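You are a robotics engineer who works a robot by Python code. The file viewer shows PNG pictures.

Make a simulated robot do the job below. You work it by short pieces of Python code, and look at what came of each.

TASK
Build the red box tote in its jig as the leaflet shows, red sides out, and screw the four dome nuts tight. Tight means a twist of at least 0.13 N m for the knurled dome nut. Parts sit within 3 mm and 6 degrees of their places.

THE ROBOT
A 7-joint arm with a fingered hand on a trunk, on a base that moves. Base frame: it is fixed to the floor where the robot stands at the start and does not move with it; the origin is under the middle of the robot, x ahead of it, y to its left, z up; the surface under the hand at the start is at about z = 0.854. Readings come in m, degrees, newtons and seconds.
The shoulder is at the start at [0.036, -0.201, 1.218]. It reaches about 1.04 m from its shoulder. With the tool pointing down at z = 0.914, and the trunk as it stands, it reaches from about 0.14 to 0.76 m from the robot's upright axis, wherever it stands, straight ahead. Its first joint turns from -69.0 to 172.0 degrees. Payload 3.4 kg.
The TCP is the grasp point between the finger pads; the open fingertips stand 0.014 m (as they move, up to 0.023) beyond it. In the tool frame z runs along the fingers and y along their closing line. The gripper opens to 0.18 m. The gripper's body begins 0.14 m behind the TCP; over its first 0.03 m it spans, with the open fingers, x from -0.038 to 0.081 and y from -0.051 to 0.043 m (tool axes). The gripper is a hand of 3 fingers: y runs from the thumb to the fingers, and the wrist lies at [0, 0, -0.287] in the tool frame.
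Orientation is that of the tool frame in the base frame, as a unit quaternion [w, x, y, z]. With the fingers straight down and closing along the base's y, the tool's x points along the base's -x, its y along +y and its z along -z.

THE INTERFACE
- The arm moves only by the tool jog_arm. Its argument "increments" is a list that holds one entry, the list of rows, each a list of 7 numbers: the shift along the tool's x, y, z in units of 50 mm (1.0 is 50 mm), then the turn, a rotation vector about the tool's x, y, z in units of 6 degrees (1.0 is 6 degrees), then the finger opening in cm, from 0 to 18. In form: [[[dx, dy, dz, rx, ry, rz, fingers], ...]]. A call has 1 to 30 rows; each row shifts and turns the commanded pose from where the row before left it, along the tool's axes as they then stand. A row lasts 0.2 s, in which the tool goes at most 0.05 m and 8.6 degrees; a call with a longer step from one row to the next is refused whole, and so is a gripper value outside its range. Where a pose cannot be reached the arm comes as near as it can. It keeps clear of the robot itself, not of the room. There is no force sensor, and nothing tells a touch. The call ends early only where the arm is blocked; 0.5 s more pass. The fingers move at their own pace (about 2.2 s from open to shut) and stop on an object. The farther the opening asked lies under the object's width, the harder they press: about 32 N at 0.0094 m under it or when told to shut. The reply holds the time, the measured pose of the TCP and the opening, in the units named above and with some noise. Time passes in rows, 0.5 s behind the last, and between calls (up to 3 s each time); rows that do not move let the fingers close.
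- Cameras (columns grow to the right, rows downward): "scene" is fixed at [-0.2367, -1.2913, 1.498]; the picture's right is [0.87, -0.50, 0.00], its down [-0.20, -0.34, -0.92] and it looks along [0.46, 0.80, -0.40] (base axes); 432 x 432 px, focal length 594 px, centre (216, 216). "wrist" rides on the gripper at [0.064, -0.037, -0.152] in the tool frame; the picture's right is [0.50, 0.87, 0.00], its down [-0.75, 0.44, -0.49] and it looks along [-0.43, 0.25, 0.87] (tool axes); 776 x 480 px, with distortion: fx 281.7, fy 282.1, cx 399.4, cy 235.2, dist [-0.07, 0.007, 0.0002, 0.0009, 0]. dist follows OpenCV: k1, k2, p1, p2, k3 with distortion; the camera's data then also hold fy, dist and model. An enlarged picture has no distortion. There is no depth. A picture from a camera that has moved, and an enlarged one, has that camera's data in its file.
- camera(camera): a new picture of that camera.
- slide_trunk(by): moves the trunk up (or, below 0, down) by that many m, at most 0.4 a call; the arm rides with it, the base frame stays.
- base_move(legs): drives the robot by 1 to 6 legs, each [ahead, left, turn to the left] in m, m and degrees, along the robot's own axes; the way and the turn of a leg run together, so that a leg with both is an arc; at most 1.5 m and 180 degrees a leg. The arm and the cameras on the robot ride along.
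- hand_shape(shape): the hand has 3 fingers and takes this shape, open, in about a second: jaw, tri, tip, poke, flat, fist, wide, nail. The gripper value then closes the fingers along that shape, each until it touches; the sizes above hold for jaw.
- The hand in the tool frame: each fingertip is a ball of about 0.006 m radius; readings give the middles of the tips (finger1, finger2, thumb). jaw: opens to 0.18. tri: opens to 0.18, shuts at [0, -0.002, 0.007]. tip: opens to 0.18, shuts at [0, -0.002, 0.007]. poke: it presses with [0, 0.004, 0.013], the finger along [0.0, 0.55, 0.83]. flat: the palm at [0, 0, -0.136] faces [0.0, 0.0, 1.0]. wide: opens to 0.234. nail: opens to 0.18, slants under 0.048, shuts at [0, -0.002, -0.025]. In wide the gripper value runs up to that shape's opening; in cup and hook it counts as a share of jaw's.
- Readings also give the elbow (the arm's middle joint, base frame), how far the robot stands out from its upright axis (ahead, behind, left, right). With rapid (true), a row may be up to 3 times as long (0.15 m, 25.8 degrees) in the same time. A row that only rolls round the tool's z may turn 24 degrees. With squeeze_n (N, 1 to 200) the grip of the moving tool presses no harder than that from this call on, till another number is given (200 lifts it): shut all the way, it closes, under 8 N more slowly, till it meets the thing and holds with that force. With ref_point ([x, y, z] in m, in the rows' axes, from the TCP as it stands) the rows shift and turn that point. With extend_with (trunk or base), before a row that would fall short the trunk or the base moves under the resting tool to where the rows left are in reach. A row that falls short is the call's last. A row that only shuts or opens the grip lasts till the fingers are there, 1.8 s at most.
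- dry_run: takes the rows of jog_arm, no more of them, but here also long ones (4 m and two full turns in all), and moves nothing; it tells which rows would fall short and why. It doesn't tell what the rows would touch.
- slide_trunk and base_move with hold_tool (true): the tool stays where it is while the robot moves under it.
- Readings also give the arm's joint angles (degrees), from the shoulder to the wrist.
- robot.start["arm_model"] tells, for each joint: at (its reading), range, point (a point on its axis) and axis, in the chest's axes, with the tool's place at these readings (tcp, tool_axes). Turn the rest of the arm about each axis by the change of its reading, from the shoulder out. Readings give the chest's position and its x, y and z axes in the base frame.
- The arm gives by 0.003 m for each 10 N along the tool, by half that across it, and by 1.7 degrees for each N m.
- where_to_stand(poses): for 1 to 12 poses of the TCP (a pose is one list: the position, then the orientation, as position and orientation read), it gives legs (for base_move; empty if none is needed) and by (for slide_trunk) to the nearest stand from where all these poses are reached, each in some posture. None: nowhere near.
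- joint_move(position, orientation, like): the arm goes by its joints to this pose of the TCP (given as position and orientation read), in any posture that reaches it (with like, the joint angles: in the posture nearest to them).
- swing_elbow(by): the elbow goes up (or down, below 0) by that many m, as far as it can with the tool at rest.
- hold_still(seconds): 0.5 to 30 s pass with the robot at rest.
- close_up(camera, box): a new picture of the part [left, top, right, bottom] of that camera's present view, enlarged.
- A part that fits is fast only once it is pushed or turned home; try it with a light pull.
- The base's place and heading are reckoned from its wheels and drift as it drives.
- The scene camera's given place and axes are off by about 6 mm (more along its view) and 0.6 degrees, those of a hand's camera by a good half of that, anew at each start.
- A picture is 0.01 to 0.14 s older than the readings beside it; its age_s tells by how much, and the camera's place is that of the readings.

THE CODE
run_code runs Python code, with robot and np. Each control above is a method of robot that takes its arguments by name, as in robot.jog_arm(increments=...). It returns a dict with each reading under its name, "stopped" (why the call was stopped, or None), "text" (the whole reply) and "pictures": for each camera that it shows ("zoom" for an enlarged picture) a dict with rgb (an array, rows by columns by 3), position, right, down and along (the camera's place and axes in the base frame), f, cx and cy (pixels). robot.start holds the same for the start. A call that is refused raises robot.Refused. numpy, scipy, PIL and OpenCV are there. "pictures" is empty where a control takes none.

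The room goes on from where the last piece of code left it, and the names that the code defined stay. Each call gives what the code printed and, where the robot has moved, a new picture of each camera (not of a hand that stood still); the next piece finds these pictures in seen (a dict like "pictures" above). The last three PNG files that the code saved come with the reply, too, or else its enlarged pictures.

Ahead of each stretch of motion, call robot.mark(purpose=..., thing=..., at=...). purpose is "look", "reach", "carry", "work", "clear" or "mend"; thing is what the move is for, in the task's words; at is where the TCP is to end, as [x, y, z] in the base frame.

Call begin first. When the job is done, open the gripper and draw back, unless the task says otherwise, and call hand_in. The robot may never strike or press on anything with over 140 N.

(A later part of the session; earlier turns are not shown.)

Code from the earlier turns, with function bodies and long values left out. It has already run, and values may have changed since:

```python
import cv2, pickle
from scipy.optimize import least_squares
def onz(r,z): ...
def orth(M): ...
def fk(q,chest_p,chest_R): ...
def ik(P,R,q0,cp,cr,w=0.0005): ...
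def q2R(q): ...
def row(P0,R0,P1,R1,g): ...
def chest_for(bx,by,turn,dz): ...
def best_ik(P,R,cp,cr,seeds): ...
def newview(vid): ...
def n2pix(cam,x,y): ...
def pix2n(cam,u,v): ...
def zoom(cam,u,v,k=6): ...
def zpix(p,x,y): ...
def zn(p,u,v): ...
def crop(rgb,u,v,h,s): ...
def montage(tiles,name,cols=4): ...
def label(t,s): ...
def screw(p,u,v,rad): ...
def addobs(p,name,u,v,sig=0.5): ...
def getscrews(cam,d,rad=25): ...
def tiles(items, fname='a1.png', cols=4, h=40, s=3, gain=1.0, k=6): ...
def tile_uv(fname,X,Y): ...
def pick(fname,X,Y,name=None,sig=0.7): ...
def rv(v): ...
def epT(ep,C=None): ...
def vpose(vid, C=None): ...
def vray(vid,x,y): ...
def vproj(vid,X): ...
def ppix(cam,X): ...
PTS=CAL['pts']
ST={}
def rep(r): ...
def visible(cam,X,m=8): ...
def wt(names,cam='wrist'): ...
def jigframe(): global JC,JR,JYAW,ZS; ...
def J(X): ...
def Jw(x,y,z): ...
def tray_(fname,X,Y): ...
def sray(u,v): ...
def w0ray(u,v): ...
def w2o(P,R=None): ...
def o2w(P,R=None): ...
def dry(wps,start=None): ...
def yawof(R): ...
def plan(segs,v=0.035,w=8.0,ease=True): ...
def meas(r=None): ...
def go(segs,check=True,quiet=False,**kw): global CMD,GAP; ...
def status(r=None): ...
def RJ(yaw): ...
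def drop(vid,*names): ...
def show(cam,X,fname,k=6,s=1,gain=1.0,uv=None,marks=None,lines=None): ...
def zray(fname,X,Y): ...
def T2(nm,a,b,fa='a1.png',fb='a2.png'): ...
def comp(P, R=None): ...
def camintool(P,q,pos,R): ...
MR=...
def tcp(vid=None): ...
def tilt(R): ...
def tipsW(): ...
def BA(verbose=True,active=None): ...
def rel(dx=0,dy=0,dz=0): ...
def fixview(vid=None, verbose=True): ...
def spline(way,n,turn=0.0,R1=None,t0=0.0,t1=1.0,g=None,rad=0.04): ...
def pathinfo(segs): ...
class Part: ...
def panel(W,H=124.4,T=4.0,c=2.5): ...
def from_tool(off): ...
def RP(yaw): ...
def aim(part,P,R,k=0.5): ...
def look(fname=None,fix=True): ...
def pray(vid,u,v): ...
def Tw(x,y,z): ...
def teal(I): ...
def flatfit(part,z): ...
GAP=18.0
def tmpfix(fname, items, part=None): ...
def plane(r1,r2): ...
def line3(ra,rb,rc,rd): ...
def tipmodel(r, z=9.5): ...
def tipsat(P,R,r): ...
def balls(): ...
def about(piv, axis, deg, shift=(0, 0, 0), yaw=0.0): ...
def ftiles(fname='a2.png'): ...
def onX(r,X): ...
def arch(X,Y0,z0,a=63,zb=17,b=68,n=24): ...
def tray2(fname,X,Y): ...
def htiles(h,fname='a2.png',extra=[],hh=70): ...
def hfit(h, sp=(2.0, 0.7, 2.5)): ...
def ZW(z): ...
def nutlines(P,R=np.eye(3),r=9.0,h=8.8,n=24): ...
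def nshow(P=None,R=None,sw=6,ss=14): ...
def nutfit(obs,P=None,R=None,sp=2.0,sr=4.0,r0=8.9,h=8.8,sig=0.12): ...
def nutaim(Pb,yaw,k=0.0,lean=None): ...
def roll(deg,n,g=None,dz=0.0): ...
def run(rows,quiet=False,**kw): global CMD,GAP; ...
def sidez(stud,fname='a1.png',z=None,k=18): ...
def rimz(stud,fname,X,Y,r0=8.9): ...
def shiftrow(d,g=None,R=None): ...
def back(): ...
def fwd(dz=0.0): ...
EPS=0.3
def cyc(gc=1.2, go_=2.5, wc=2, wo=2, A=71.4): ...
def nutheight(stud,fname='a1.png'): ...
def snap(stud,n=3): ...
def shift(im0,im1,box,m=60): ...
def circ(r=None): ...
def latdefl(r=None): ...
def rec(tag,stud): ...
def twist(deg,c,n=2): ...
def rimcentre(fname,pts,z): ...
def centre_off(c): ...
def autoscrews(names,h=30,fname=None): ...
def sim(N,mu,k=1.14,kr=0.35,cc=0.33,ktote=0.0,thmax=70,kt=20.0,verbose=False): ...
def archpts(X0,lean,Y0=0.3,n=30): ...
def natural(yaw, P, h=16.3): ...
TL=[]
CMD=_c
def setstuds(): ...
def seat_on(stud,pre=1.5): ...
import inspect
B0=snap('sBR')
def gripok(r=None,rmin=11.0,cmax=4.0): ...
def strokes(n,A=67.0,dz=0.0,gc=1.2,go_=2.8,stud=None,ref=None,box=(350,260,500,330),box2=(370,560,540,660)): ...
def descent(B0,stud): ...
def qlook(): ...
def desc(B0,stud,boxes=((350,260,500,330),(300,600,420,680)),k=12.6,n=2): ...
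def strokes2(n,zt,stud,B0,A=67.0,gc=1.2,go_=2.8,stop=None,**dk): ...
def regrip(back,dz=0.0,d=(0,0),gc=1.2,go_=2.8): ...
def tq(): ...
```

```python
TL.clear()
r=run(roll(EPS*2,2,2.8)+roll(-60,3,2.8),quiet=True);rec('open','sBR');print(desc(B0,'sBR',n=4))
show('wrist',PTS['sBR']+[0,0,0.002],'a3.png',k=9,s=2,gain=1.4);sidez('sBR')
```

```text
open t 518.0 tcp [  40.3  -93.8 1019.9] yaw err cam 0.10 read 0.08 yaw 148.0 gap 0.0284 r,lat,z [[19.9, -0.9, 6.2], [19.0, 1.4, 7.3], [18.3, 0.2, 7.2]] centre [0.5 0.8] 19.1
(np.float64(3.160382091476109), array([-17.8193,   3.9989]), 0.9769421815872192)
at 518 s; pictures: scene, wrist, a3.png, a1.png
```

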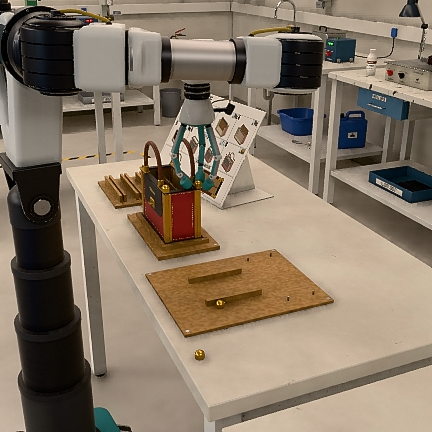

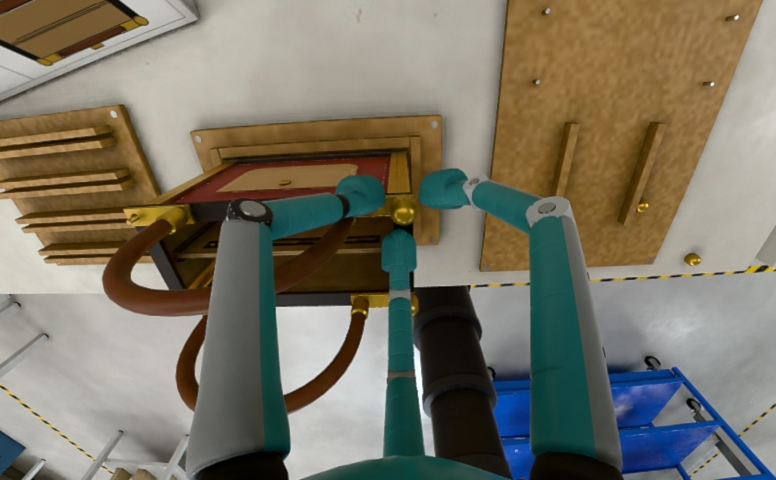

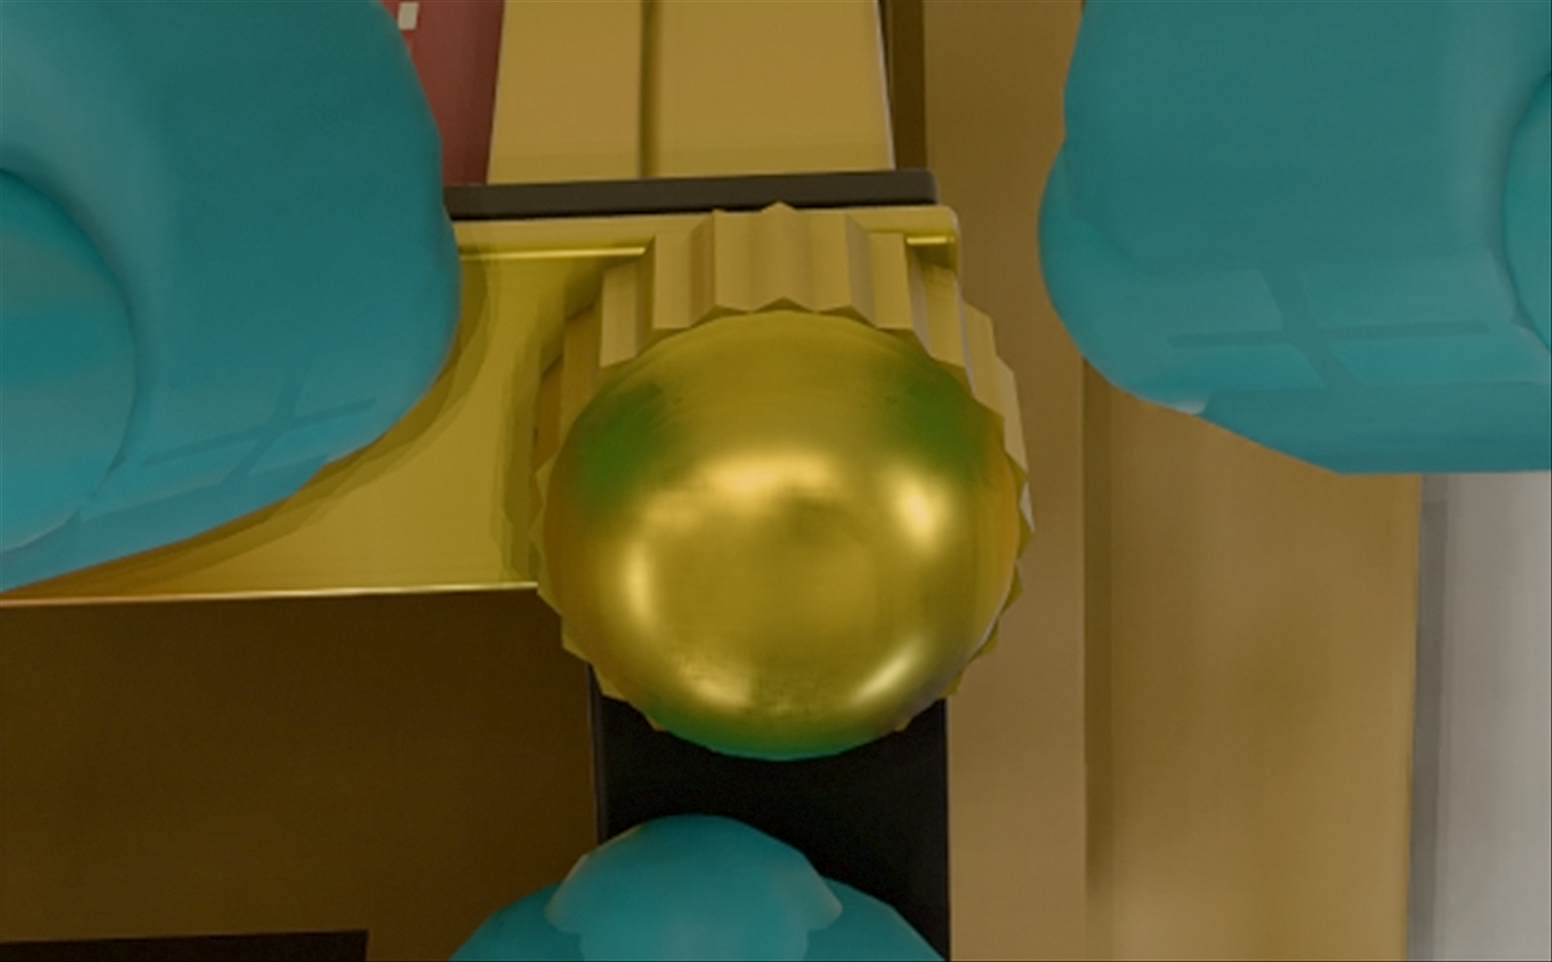

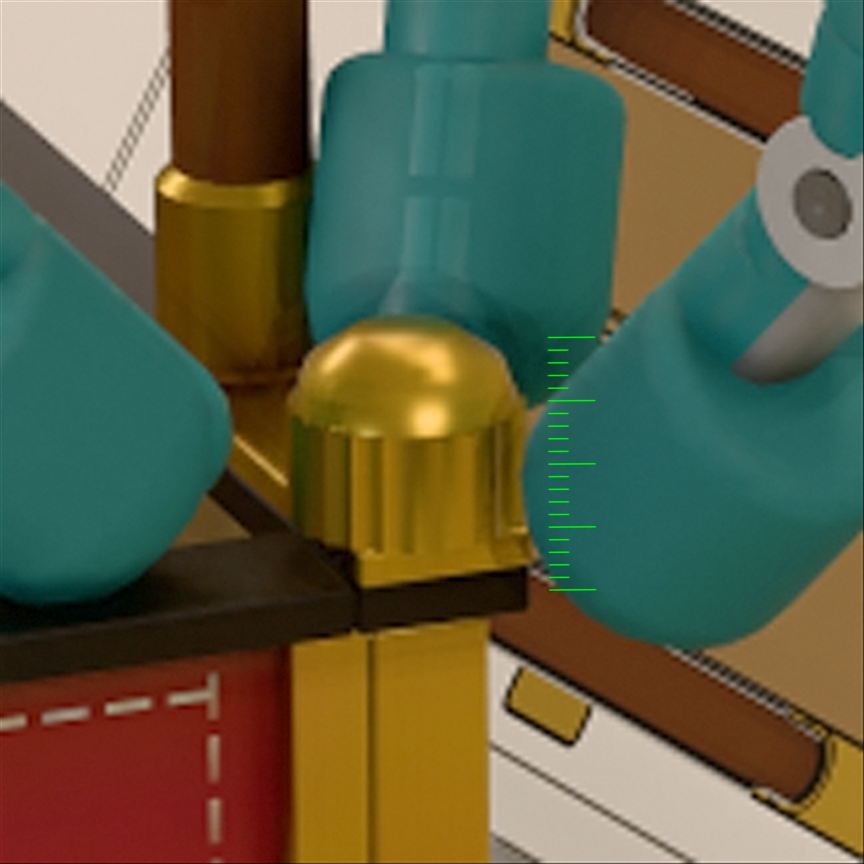

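```python
c,ph=rimcentre('a3.png',[(716,307),(784,298),(851,306),(913,330),(965,367),(1002,415),(1028,473),(653,331),(601,368),(535,477),(529,533),(538,592),(563,646),(602,694),(1033,533),(1022,592),(997,647),(956,693)],1011.0)
print(centre_off(c))
print([np.linalg.norm(J(onz(zray('a3.png',x,y),ZW(1011.0)))[:2]-c).round(2) for x,y in [(750,311),(817,313),(876,327),(690,326),(931,356),(637,358)]])
from scipy.ndimage import map_coordinates,gaussian_filter
from scipy.optimize import minimize
def toothfit(stud,z=1011.0,c0=None,rng=2.5,fname='tmp_.jpg',draw=None,n=2):
    X=PTS[stud]+[0,0,0.002];ims=[]
    for i in range(n):
        p=show('wrist',X,fname,k=9,s=1,gain=1.4);ims.append(p['rgb'].astype(np.float32))
    im=np.mean(ims,0);c0=J(PTS[stud])[:2] if c0 is None else np.array(c0)
    # top view of the plane of the knurl's top rim, 20 px per mm
    S=20;N=30*S;G=np.array([[-12,-12],[12,-12],[12,12],[-12,12.]])
    px=np.array([zpix(p,*vproj(p['vid'],Jw(*(c0+g),z))) for g in G],np.float32)
    H=cv2.getPerspectiveTransform(((G+15)*S).astype(np.float32),px)
    top=cv2.warpPerspective(im,H,(N,N),flags=cv2.INTER_CUBIC|cv2.WARP_INVERSE_MAP)
    teal=cv2.dilate(((top[...,2]>0.75*top[...,0]+8)&(top[...,1]>top[...,0]*1.2)).astype(np.uint8),np.ones((13,13),np.uint8))>0
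    L=gaussian_filter(np.sqrt(np.maximum(top,0)),(1.6,1.6,0));gx=np.gradient(L,axis=1);gy=np.gradient(L,axis=0)
    gx[teal]=0;gy[teal]=0
    def outline(ph):
        a=np.radians(ph+7.5*np.arange(49));r=np.where(np.arange(49)%2==0,9.0,8.35);V=np.c_[r*np.cos(a),r*np.sin(a)]
        d=V[1:]-V[:-1];nn=np.c_[d[:,1],-d[:,0]]/np.linalg.norm(d,axis=1)[:,None];t=np.array([.15,.38,.62,.85])
        return (V[:-1,None]+d[:,None]*t[None,:,None]).reshape(-1,2),np.repeat(nn,4,0)
    def score(x,o=None):
        P,nn=o or outline(x[2]);q=((P+x[:2]+15)*S).T[::-1]
        g=np.stack([map_coordinates(gx[...,k],q,order=1)*nn[:,0]+map_coordinates(gy[...,k],q,order=1)*nn[:,1] for k in range(3)],1)
        return np.minimum(np.linalg.norm(g,axis=1),0.45).sum()
    best=[]
    for ph in np.arange(0,15,1.5):
        o=outline(ph);P,nn=o;gr=np.arange(-rng,rng+.01,0.15);D=np.stack(np.meshgrid(gr,gr),-1).reshape(-1,2)
        q=((P[None]+D[:,None]+15)*S).round().astype(int);g=gx[q[...,1],q[...,0]]*nn[None,:,0,None]+gy[q[...,1],q[...,0]]*nn[None,:,1,None]
        s=np.minimum(np.linalg.norm(g,axis=2),0.45).sum(1);i=s.argmax();best.append((s[i],*D[i],ph))
    b=max(best);r=minimize(lambda x:-score(x),b[1:],method='Nelder-Mead',options=dict(initial_simplex=np.array(b[1:])+np.r_[np.zeros((1,3)),np.diag([.1,.1,.8])],xatol=.01,fatol=.01));x=r.x
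    v=np.ascontiguousarray((255*(np.clip(top,0,255)/255)**(1/1.4)).astype(np.uint8))
    for a in np.radians(x[2]+15*np.arange(24)):
        q=(x[:2]+9.35*np.array([np.cos(a),np.sin(a)])+15)*S;cv2.circle(v,(int(q[0]*16),int(q[1]*16)),28,(255,0,0),-1,cv2.LINE_AA,4)
    v=np.ascontiguousarray(v[::-1][60:540,60:540])
    if draw: TL.append(label(v,'%s ph %.1f'%(draw,x[2]%15)))
    return c0+x[:2],x[2]%15,-r.fun
TL.clear();print(toothfit('sBR',draw='open',c0=c));montage(TL,'a2.png',1)
```

```text
centre [ 39.88 -95.43   9.  ] rms 0.03 tooth phase 12.6 [12.7 12.4 12.4 12.4 12.7 13.3 12.8 12.9 12.5 13.4 12.3 12.3 12.1 12.3 12.8 12.8 12.8 12.9]
[-0.7525 -0.2388]
[np.float64(8.59), np.float64(8.52), np.float64(8.55), np.float64(8.59), np.float64(8.57), np.float64(8.46)]
(array([ 39.8561, -95.4217]), np.float64(12.563611829278887), np.float64(63.88014010634777))
at 518 s; pictures: a2.png
```

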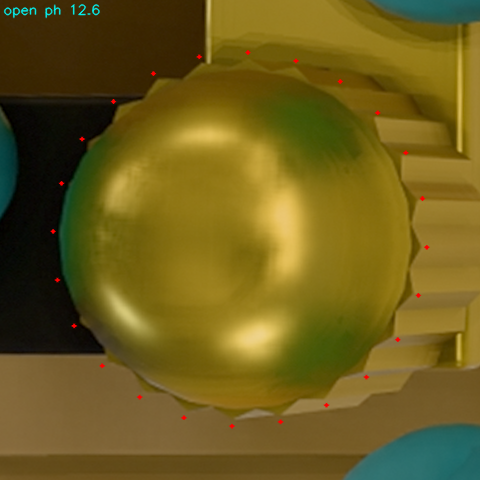

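```python
src=inspect.getsource(toothfit).replace('8.35','8.52');exec(src)
CN=[c.copy()]
def tt(tag,stud):
    qlook();c,ph,s=toothfit(stud,c0=CN[0],draw=tag);CN[0]=c
    Pm,Rm=tcp();Pw,Rw=o2w(*CMD);r=ST['last'];cc,rad=circ();nt=((Jw(c[0],c[1],1011)-Pm)@Rm*1000)[:2]
    print('%-6s t %.1f tcp %s yaw %.1f err %.2f/%.2f | nut %s in tool %s phase %.1f (%.0f) | r %.1f fingers %s'%(tag,r['clock'],J(Pm).round(1),yawof(Rm)-JYAW,(yawof(Rm)-yawof(Rw)+180)%360-180,(yawof(meas(r)[1])-yawof(Rw)+180)%360-180,c.round(1),nt.round(1),ph,s,rad,latdefl()))
    return ph
TL.clear()
rows=shiftrow([-0.6,-0.2,-0.4],g=2.4)+roll(EPS*4,4,1.2)
r=run(rows,quiet=True,squeeze_n=6);tt('grip','sBR')
montage(TL,'a2.png',4)
```

```text
grip   t 519.6 tcp [  39.6  -94.1 1019.9] yaw 147.1 err 0.37/0.34 | nut [ 39.9 -95.4] in tool [0.9 0.8] phase 13.1 (46) | r 13.4 fingers [[14.7, -0.5, 6.8], [12.0, 0.4, 6.1], [13.2, -0.5, 7.1]]
at 520 s; pictures: scene, wrist, a2.png
```

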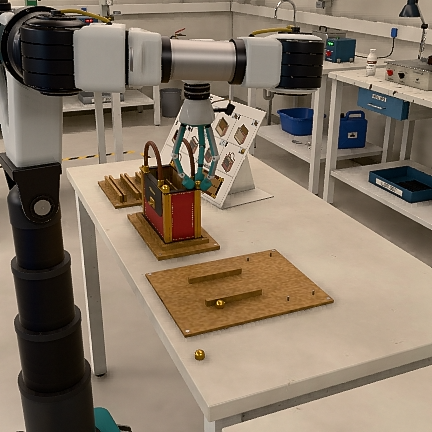

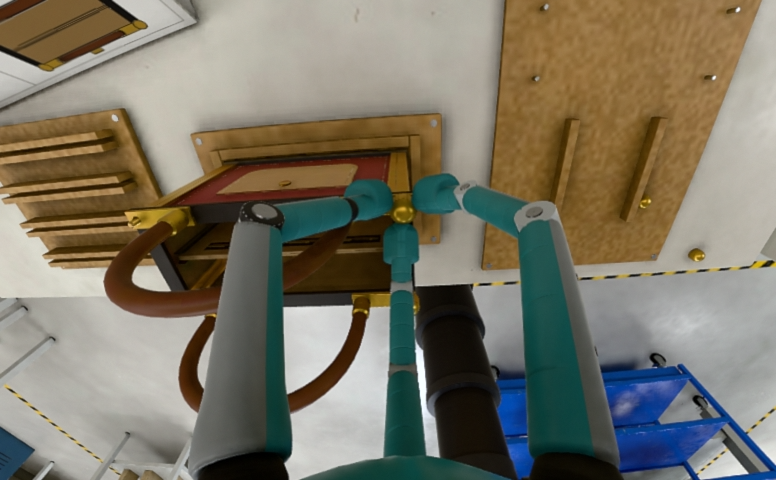

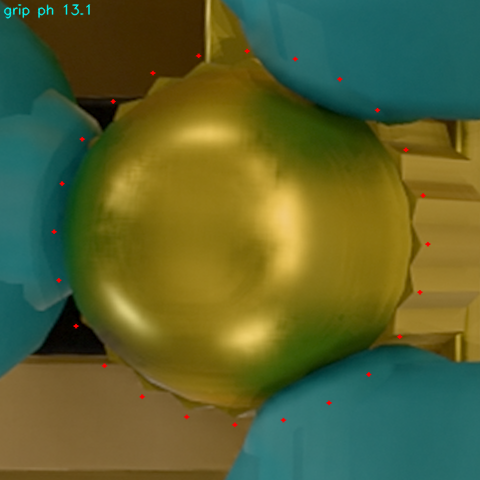

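```python
for i in range(3):
    r=run(roll(9,1),quiet=True);tt('+%d'%(9*i+9),'sBR')
montage(TL,'a2.png',4)
```

```text
+9     t 520.5 tcp [  39.6  -94.2 1019.9] yaw 137.9 err 0.20/0.14 | nut [ 40.  -95.5] in tool [1.2 0.7] phase 12.8 (43) | r 13.0 fingers [[14.2, -0.8, 7.0], [11.6, -0.6, 7.7], [13.2, -0.5, 7.1]]
+18    t 521.3 tcp [  39.3  -94.  1019.8] yaw 128.8 err 0.14/0.12 | nut [ 39.9 -95.3] in tool [1.3 0.4] phase 12.2 (45) | r 13.0 fingers [[14.2, -0.8, 7.0], [11.3, -1.7, 5.5], [13.2, -0.5, 7.1]]
+27    t 522.8 tcp [  40.   -94.1 1019.7] yaw 119.8 err 0.10/0.12 | nut [ 40.  -95.4] in tool [1.1 0.6] phase 11.5 (42) | r 12.9 fingers [[14.1, -0.8, 7.2], [11.3, -1.7, 5.5], [13.2, -0.5, 7.1]]
at 523 s; pictures: scene, wrist, a2.png
```

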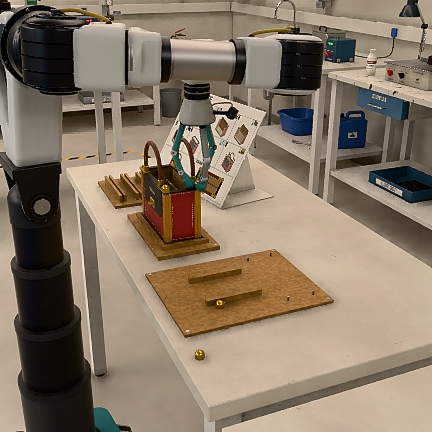

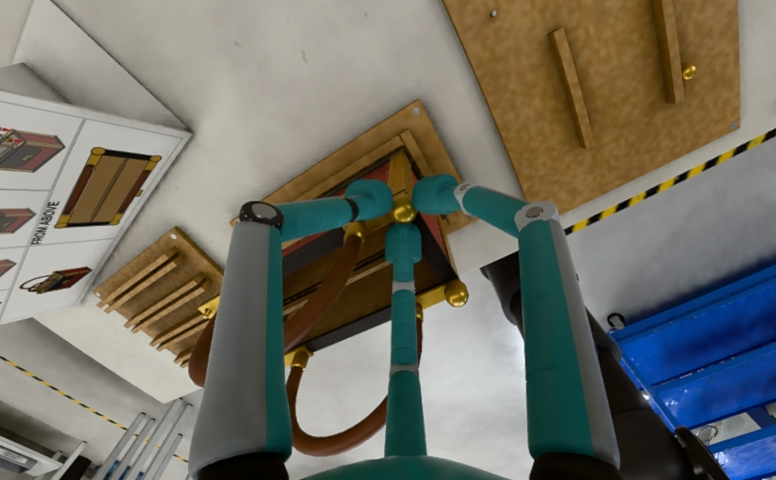

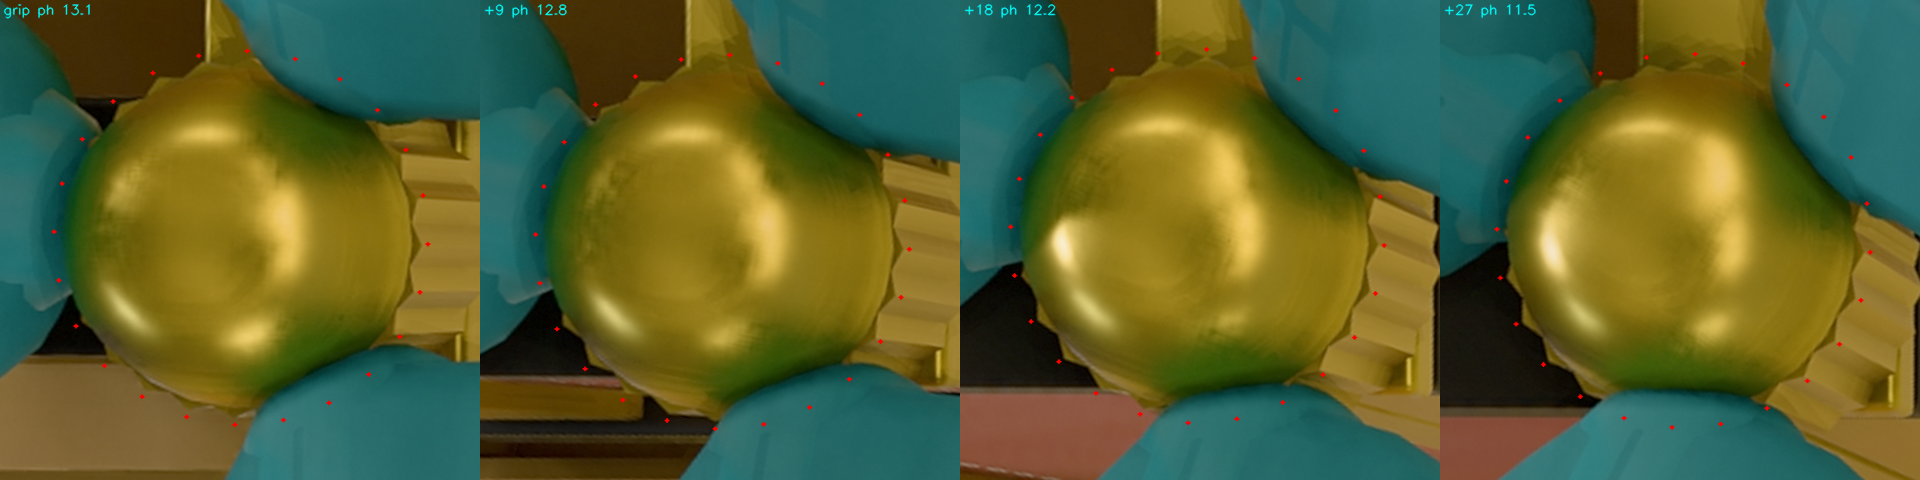

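```python
TL.clear()
rows=roll(EPS*2,2,2.5)+roll(-16.5,2,2.5,dz=2.7)+roll(EPS*3,3,1.2)
r=run(rows,quiet=True,squeeze_n=9);tt('deep','sBR')
montage(TL,'a2.png',4);sidez('sBR')
```

```text
deep   t 525.1 tcp [  42.   -94.  1016.6] yaw 134.9 err 0.15/0.22 | nut [ 40.2 -95.2] in tool [-0.4  2.2] phase 11.9 (26) | r 10.5 fingers [[9.8, -1.3, 6.4], [10.1, -0.2, 6.1], [11.5, -0.3, 6.3]]
at 525 s; pictures: scene, wrist, a2.png, a1.png
```

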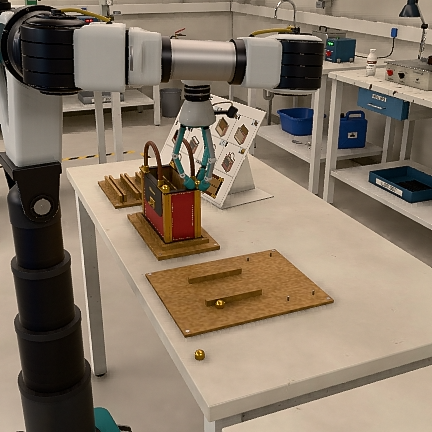

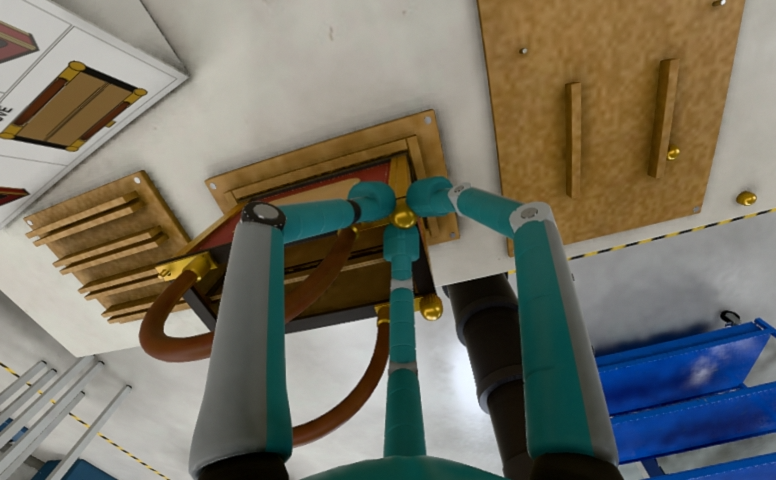

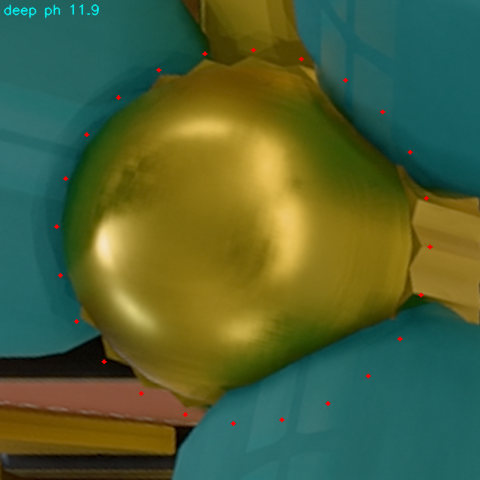

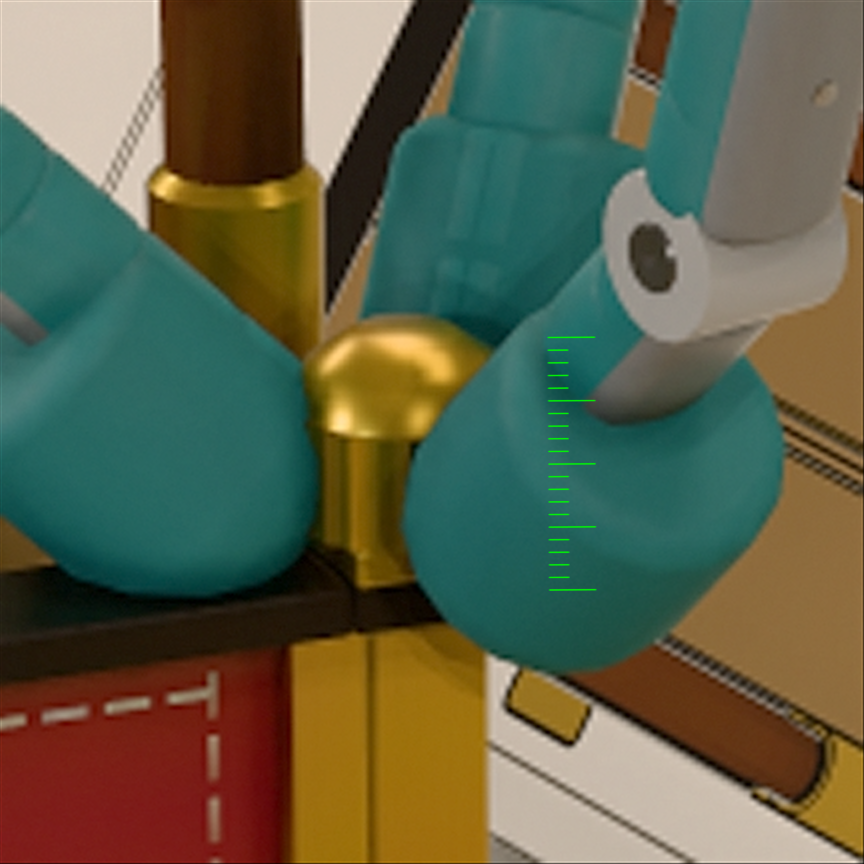

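```python
rows=[[-0.9/50,0.9/50,0,0,0,22/6,1.2]]
try:
    r=run(rows,quiet=True);tt('+22','sBR')
except Exception as e: print(e)
montage(TL,'a2.png',4);sidez('sBR')
```

```text
+22    t 526.0 tcp [  40.5  -94.1 1016.5] yaw 112.9 err 0.22/0.12 | nut [ 40.  -95.4] in tool [0.9 1. ] phase 12.7 (26) | r 11.0 fingers [[10.3, -4.1, 6.0], [10.4, -0.7, 5.7], [11.5, -0.3, 6.3]]
at 526 s; pictures: scene, wrist, a2.png, a1.png
```

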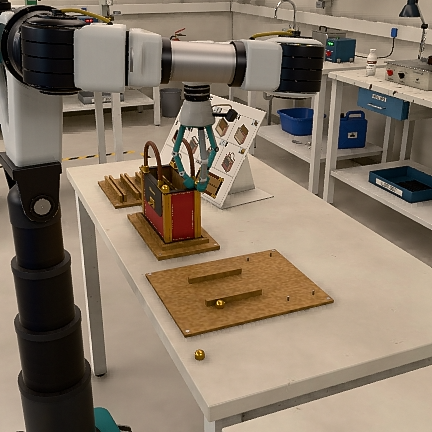

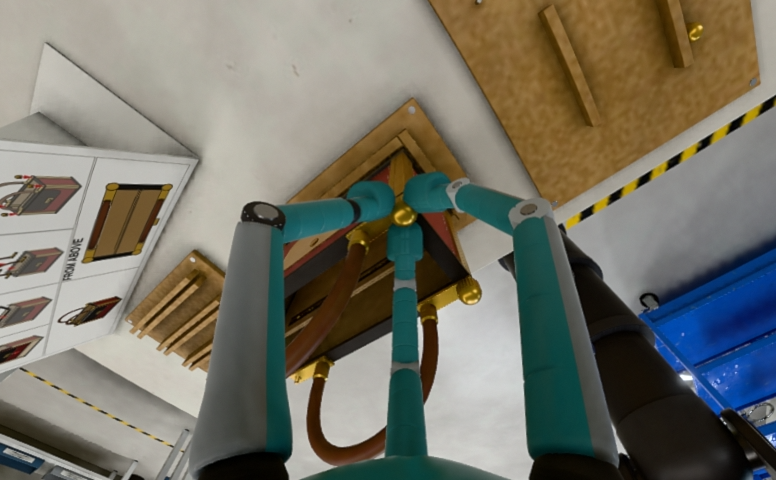

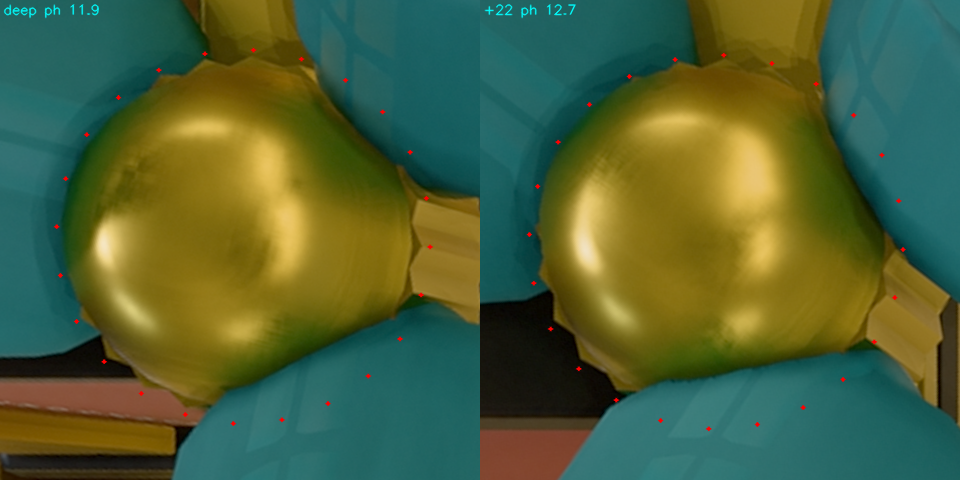

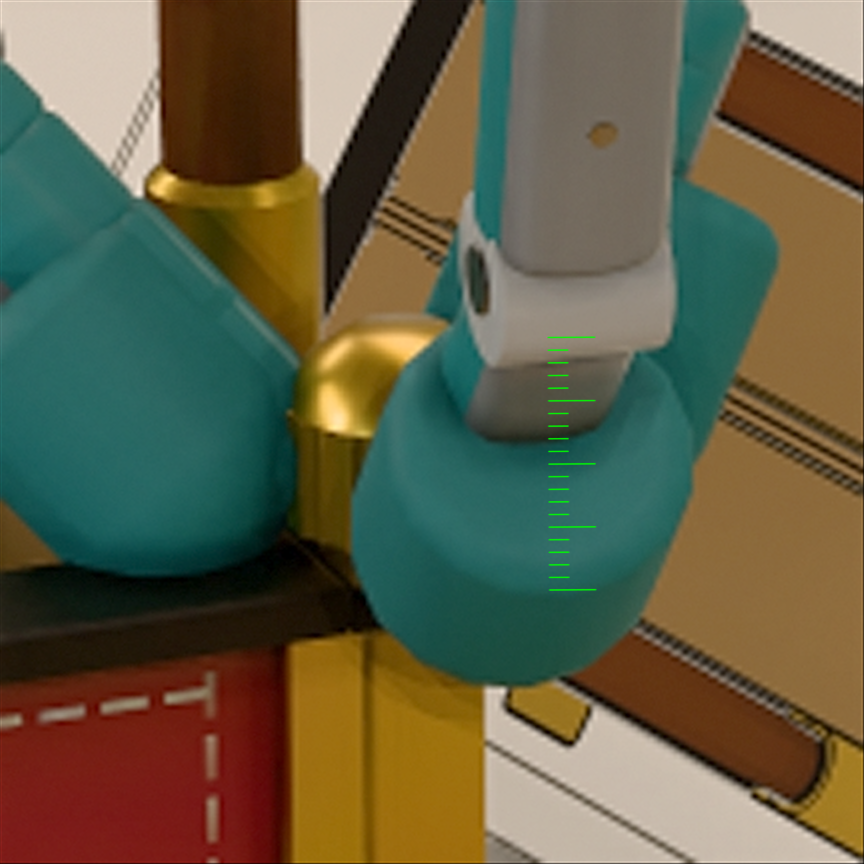

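```python
for i in range(2):
    r=run(roll(7,1),quiet=True);tt('+%d'%(29+7*i),'sBR')
    if circ()[1]<9.5 or abs(latdefl()[0][1]-latdefl()[1][1])>7: break
montage(TL,'a2.png',4);sidez('sBR')
```

```text
+29    t 526.7 tcp [  40.3  -94.6 1016.8] yaw 106.1 err 0.41/0.36 | nut [ 41.  -94.8] in tool [ 0.5 -0.7] phase 9.5 (23) | r 10.8 fingers [[8.8, -4.7, 5.9], [11.3, -3.1, 6.6], [10.3, -0.5, 5.7]]
+36    t 527.5 tcp [  39.9  -95.1 1016.6] yaw 99.1 err 0.39/0.31 | nut [ 41.7 -94.4] in tool [-0.4 -1.9] phase 1.0 (27) | r 11.0 fingers [[10.5, -1.2, 5.7], [10.6, -3.9, 6.3], [11.0, 0.3, 6.0]]
at 528 s; pictures: scene, wrist, a2.png, a1.png
```

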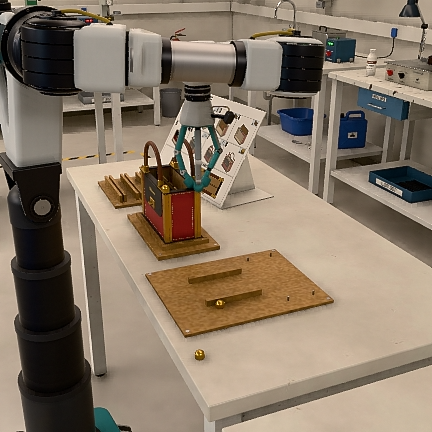

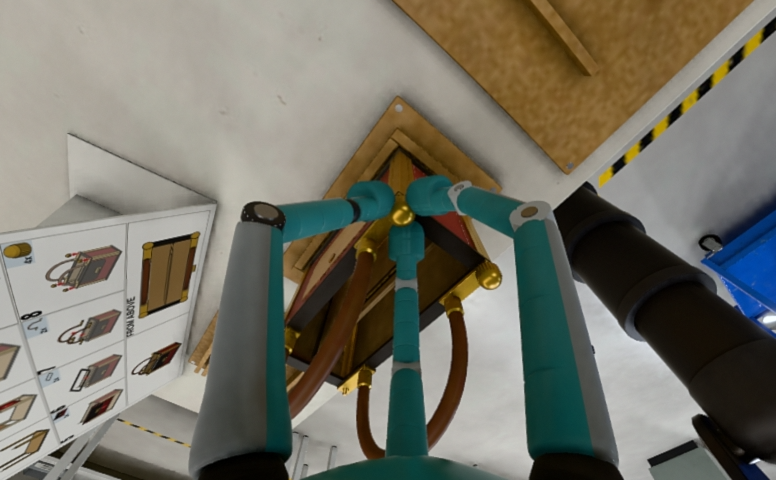

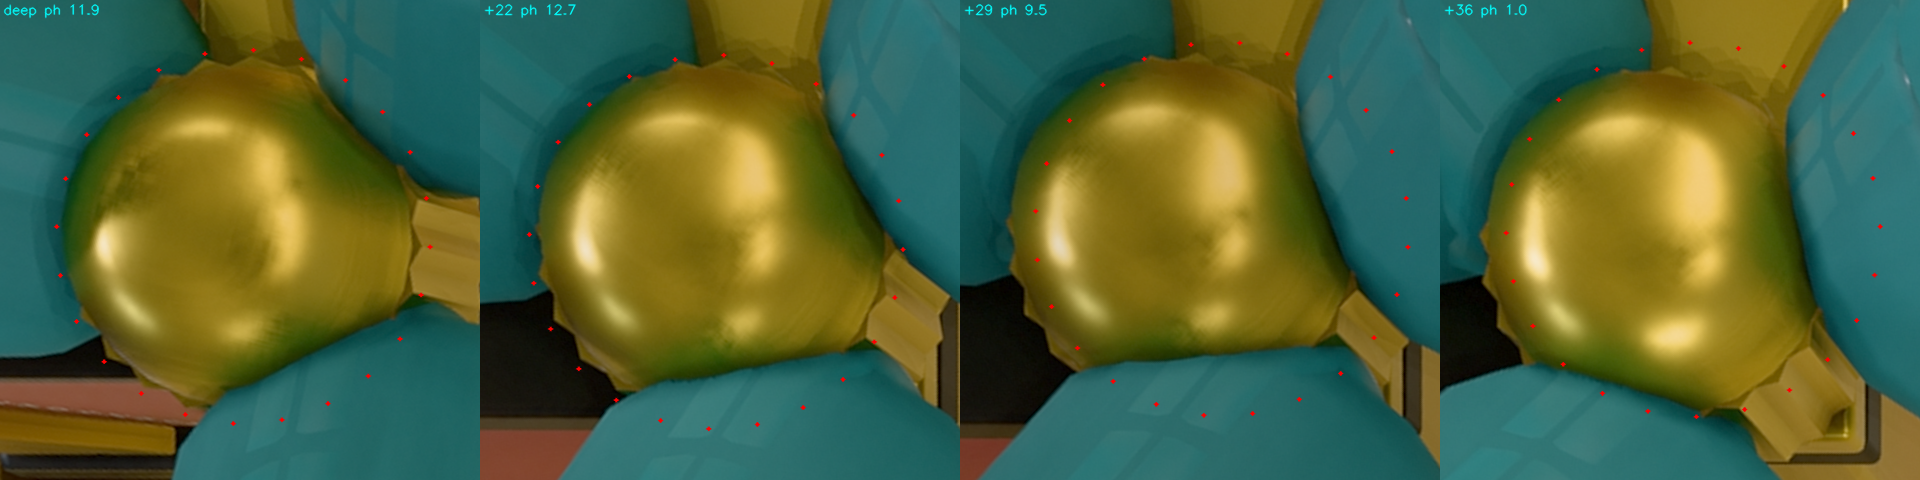

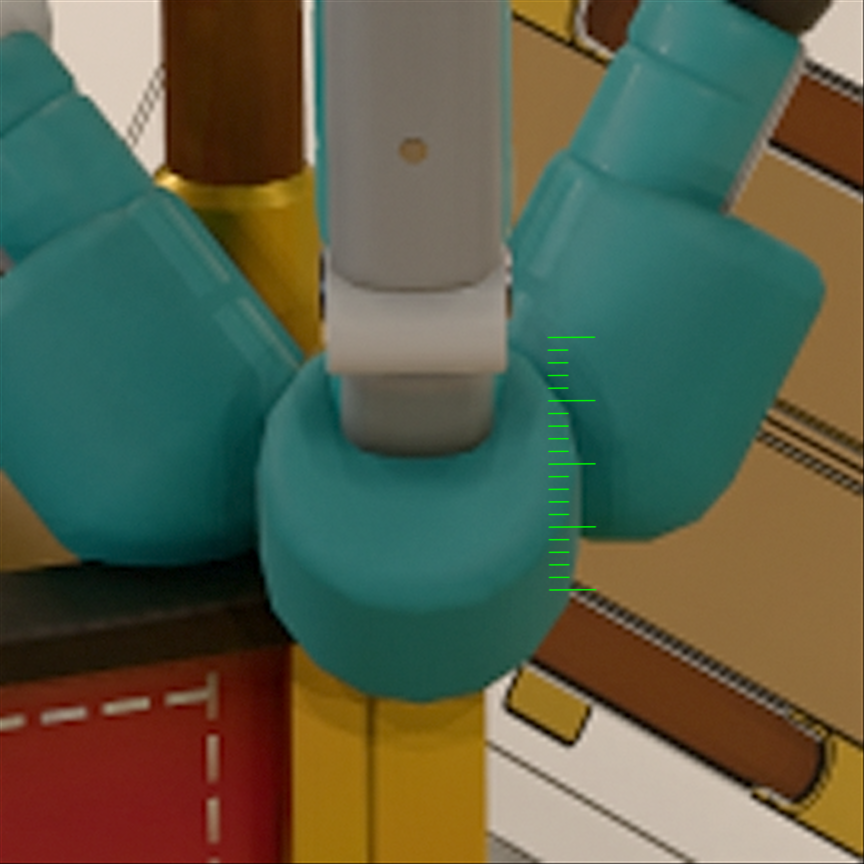

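```python
Kw=np.array([[281.7,0,399.4],[0,282.1,235.2],[0,0,1]]);Dw=np.array([-0.07,0.007,0.0002,0.0009,0])
def wshot(n=3):
    return np.mean([robot.camera(camera='wrist')['pictures']['wrist']['rgb'].astype(np.float32) for _ in range(n)],0)
def camrot(a,b):
    """small turn of the tool between two wrist pictures (deg, tool axes), from the still background; the shift is fitted with rough depths"""
    ga,gb=[cv2.cvtColor(np.clip(x,0,255).astype(np.uint8),cv2.COLOR_RGB2GRAY) for x in (a,b)]
    m=np.full(ga.shape,255,np.uint8);m[130:480,170:640]=0;m[90:200,270:520]=0
    p=cv2.goodFeaturesToTrack(ga,600,0.01,6,mask=m);q,s,e=cv2.calcOpticalFlowPyrLK(ga,gb,p,None,winSize=(15,15),maxLevel=2);s=s.ravel()>0
    u=lambda x:(lambda v:v/np.linalg.norm(v,axis=1)[:,None])(np.c_[cv2.undistortPoints(x,Kw,Dw).reshape(-1,2),np.ones(len(x))])
    A_,B_=u(p[s])@MR.T,u(q[s])@MR.T    # rays in tool axes
    dep=0.33/np.maximum(A_[:,2],0.05)
    def f(x):
        X=A_*dep[:,None]-x[3:]/1000;X=X@rv(np.radians(x[:3]));X/=np.linalg.norm(X,axis=1)[:,None];return np.r_[((X-B_)*282).ravel(),x[3:]*0.3]
    r=least_squares(f,np.zeros(6),loss='soft_l1',f_scale=0.1);return r.x.round(3),int(s.sum())
W0=wshot();W0b=wshot();print('still',camrot(W0,W0b));print('gap',ST['last']['finger_gap'],latdefl())
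r=run([[0,0,0,0,0,0,2.6]],quiet=True);W1=wshot();print('release',camrot(W0b,W1))
tt('open','sBR');CN[0]=np.array([40.,-95.3]);tt('open','sBR');montage(TL[-3:],'a2.png',3)
```

```text
still (array([ 0.002,  0.001,  0.   , -0.021, -0.006, -0.023]), 247)
gap 0.0135 [[10.5, -1.2, 5.7], [10.6, -3.9, 6.3], [11.0, 0.3, 6.0]]
release (array([ 0.097,  0.005,  0.16 , -0.878,  0.238, -0.118]), 247)
open   t 529.0 tcp [  39.6  -94.1 1016.5] yaw 98.9 err 0.18/0.15 | nut [ 39.9 -95.1] in tool [ 1.1 -0.1] phase 11.6 (69) | r 19.6 fingers [[19.6, -1.4, 6.7], [19.2, -0.6, 7.4], [20.0, -0.0, 8.0]]
open   t 529.0 tcp [  39.6  -94.1 1016.5] yaw 98.9 err 0.18/0.15 | nut [ 39.9 -95.1] in tool [ 1.1 -0.1] phase 11.6 (70) | r 19.6 fingers [[19.6, -1.4, 6.7], [19.2, -0.6, 7.4], [20.0, -0.0, 8.0]]
at 529 s; pictures: scene, wrist, a2.png
```

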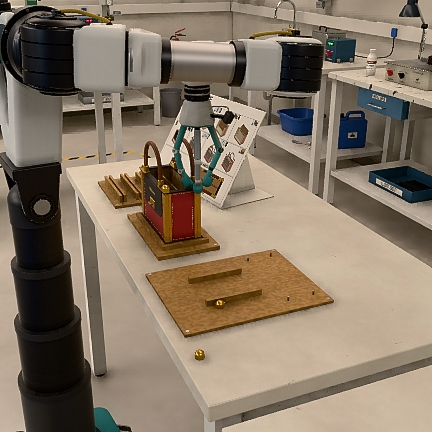

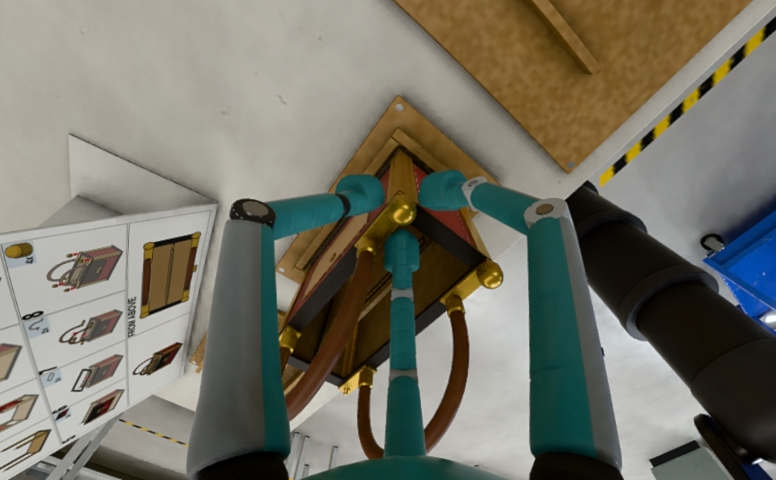

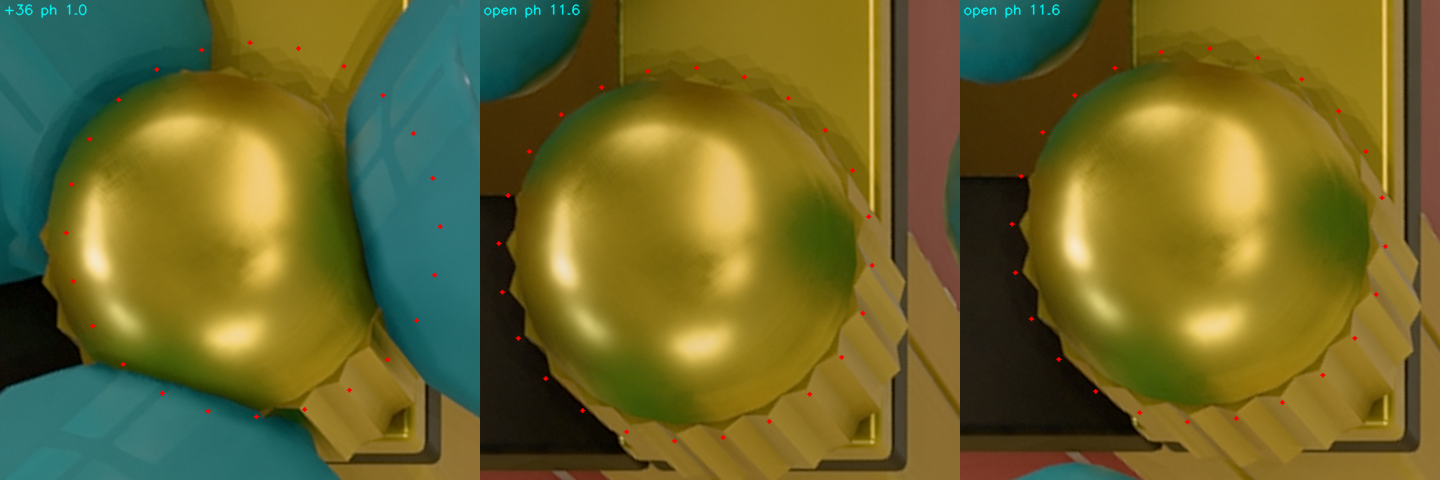

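```python
TL.clear()
rows=roll(-39,2,2.4,dz=-0.7)
r=run(rows,quiet=True);tt('open','sBR');d=centre_off(CN[0]);print(d)
z=J(tcp()[0])[2]
rows=shiftrow([d[0],d[1],np.clip(1017.1-z,-1,1)],g=2.0)+roll(EPS*3,3,1.2)
r=run(rows,quiet=True,squeeze_n=7.5);tt('grip','sBR');print(r['finger_gap'])
montage(TL,'a2.png',4);sidez('sBR')
```

```text
open   t 530.0 tcp [  40.5  -92.8 1017.2] yaw 138.0 err 0.33/0.40 | nut [ 40.1 -95.3] in tool [1.4 2.1] phase 11.5 (75) | r 18.7 fingers [[17.8, 0.0, 6.8], [19.7, 4.7, 8.1], [18.0, -0.1, 7.4]]
[-0.4305 -1.1539]
grip   t 531.1 tcp [  40.2  -95.3 1017.2] yaw 136.9 err 0.14/0.02 | nut [ 40.  -95.2] in tool [-0.2  0.1] phase 12.3 (45) | r 13.6 fingers [[13.5, 0.5, 6.0], [13.0, -0.3, 6.1], [14.2, -0.6, 6.7]]
0.0186
at 531 s; pictures: scene, wrist, a2.png, a1.png
```

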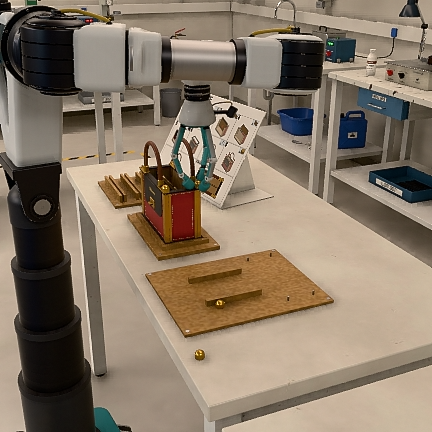

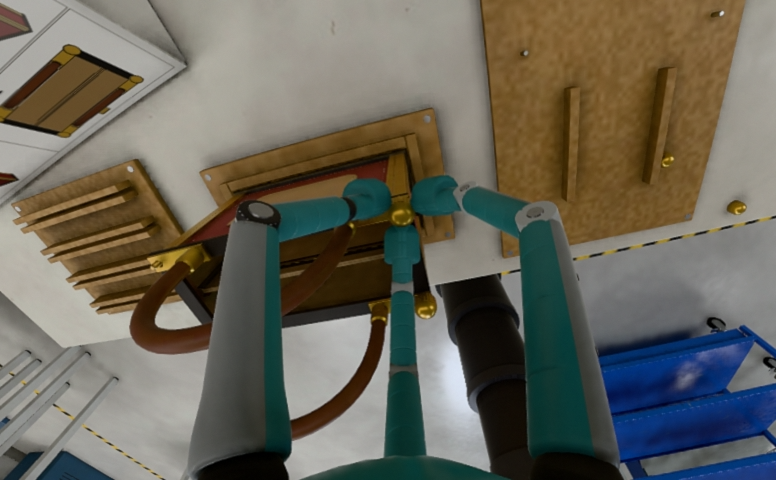

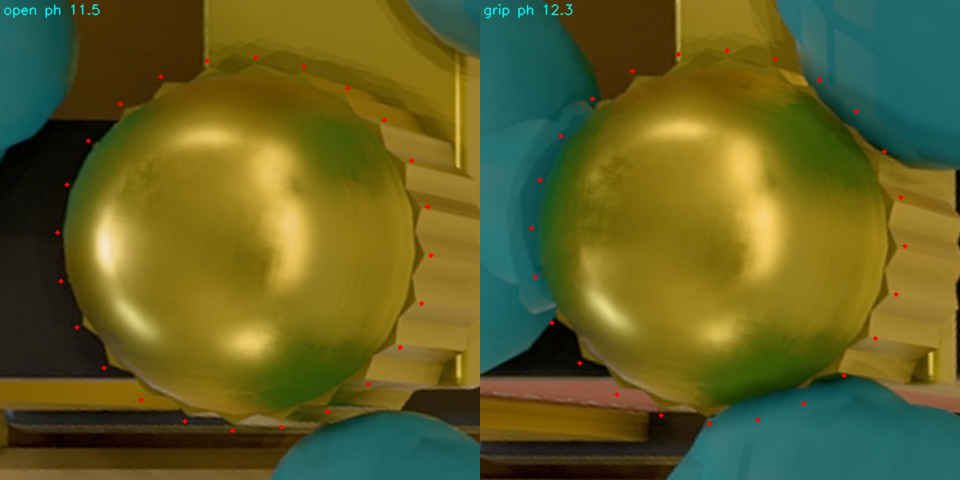

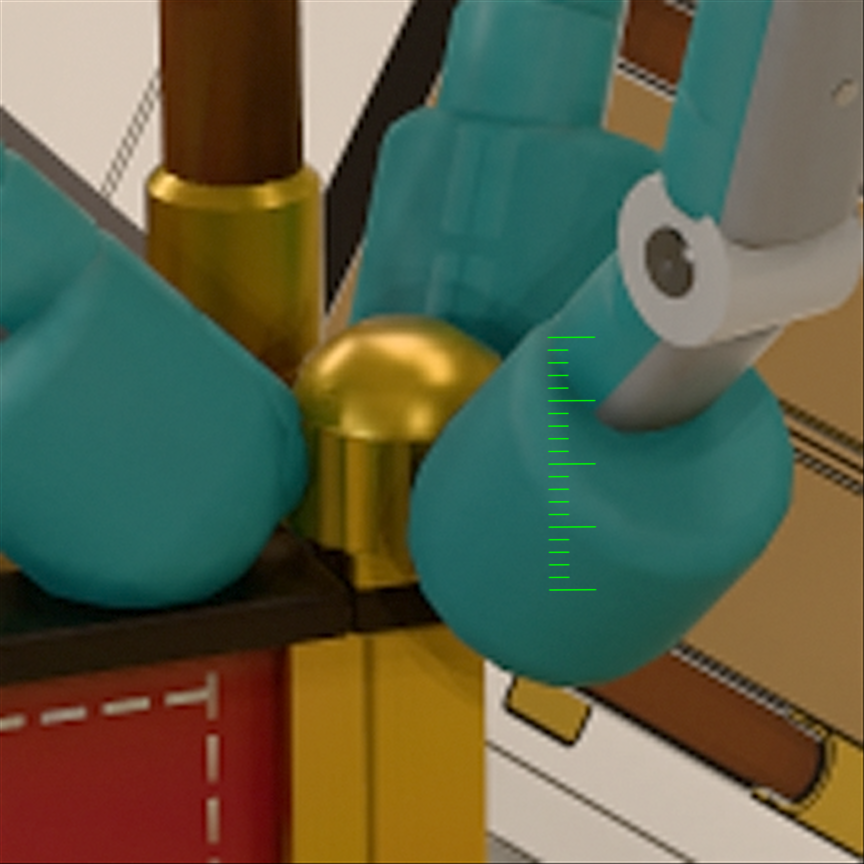

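```python
C0=np.array([40.0,-95.25])
def jtxt(): return ST['last']['joint angles']
def tt(tag,stud,rng=1.2):
    qlook();c,ph,s=toothfit(stud,c0=CN[0],draw=tag,rng=rng);CN[0]=c
    Pm,Rm=tcp();Pw,Rw=o2w(*CMD);r=ST['last'];cc,rad=circ();nt=((Jw(c[0],c[1],1011)-Pm)@Rm*1000)[:2]
    print('%-6s t %.1f tcp %s yaw %.1f err %.2f/%.2f | nut %s in tool %s phase %.1f (%.0f) | gap %.1f r %.1f fingers %s'%(tag,r['clock'],J(Pm).round(1),yawof(Rm)-JYAW,(yawof(Rm)-yawof(Rw)+180)%360-180,(yawof(meas(r)[1])-yawof(Rw)+180)%360-180,c.round(1),nt.round(1),ph,s,r['finger_gap']*1000,rad,latdefl()))
    return ph
def step(deg,d=(0,0),g=None,dz=0.0):
    Rw=o2w(*CMD)[1];s=(JR@np.array([d[0],d[1],dz]))@Rw/50
    return [[s[0],s[1],s[2],0,0,deg/6,GAP if g is None else g]]
for i in range(3):
    d=np.clip(C0-CN[0],-1.5,1.5)
    r=run(step(9,d),quiet=True);tt('+%d'%(9*i+9),'sBR')
montage(TL[-4:],'a2.png',4)
```

```text
+9     t 531.9 tcp [  39.2  -94.9 1017.3] yaw 127.9 err 0.15/0.15 | nut [ 40.  -95.2] in tool [ 0.7 -0.4] phase 11.4 (43) | gap 19.3 r 13.4 fingers [[14.2, -0.9, 6.6], [11.6, -1.4, 5.8], [14.2, -0.6, 6.7]]
+18    t 532.8 tcp [  39.2  -95.1 1017. ] yaw 118.9 err 0.06/0.09 | nut [ 39.9 -95.2] in tool [ 0.4 -0.6] phase 11.7 (44) | gap 18.8 r 13.0 fingers [[12.5, -2.1, 6.5], [11.4, -2.2, 5.0], [14.7, -0.1, 7.0]]
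+27    t 533.6 tcp [  39.2  -95.6 1017.1] yaw 110.3 err 0.46/0.50 | nut [ 39.9 -95.2] in tool [-0.1 -0.8] phase 11.4 (37) | gap 18.6 r 12.4 fingers [[12.5, -2.1, 6.5], [10.9, -2.0, 6.6], [13.5, -0.2, 6.1]]
at 534 s; pictures: scene, wrist, a2.png
```

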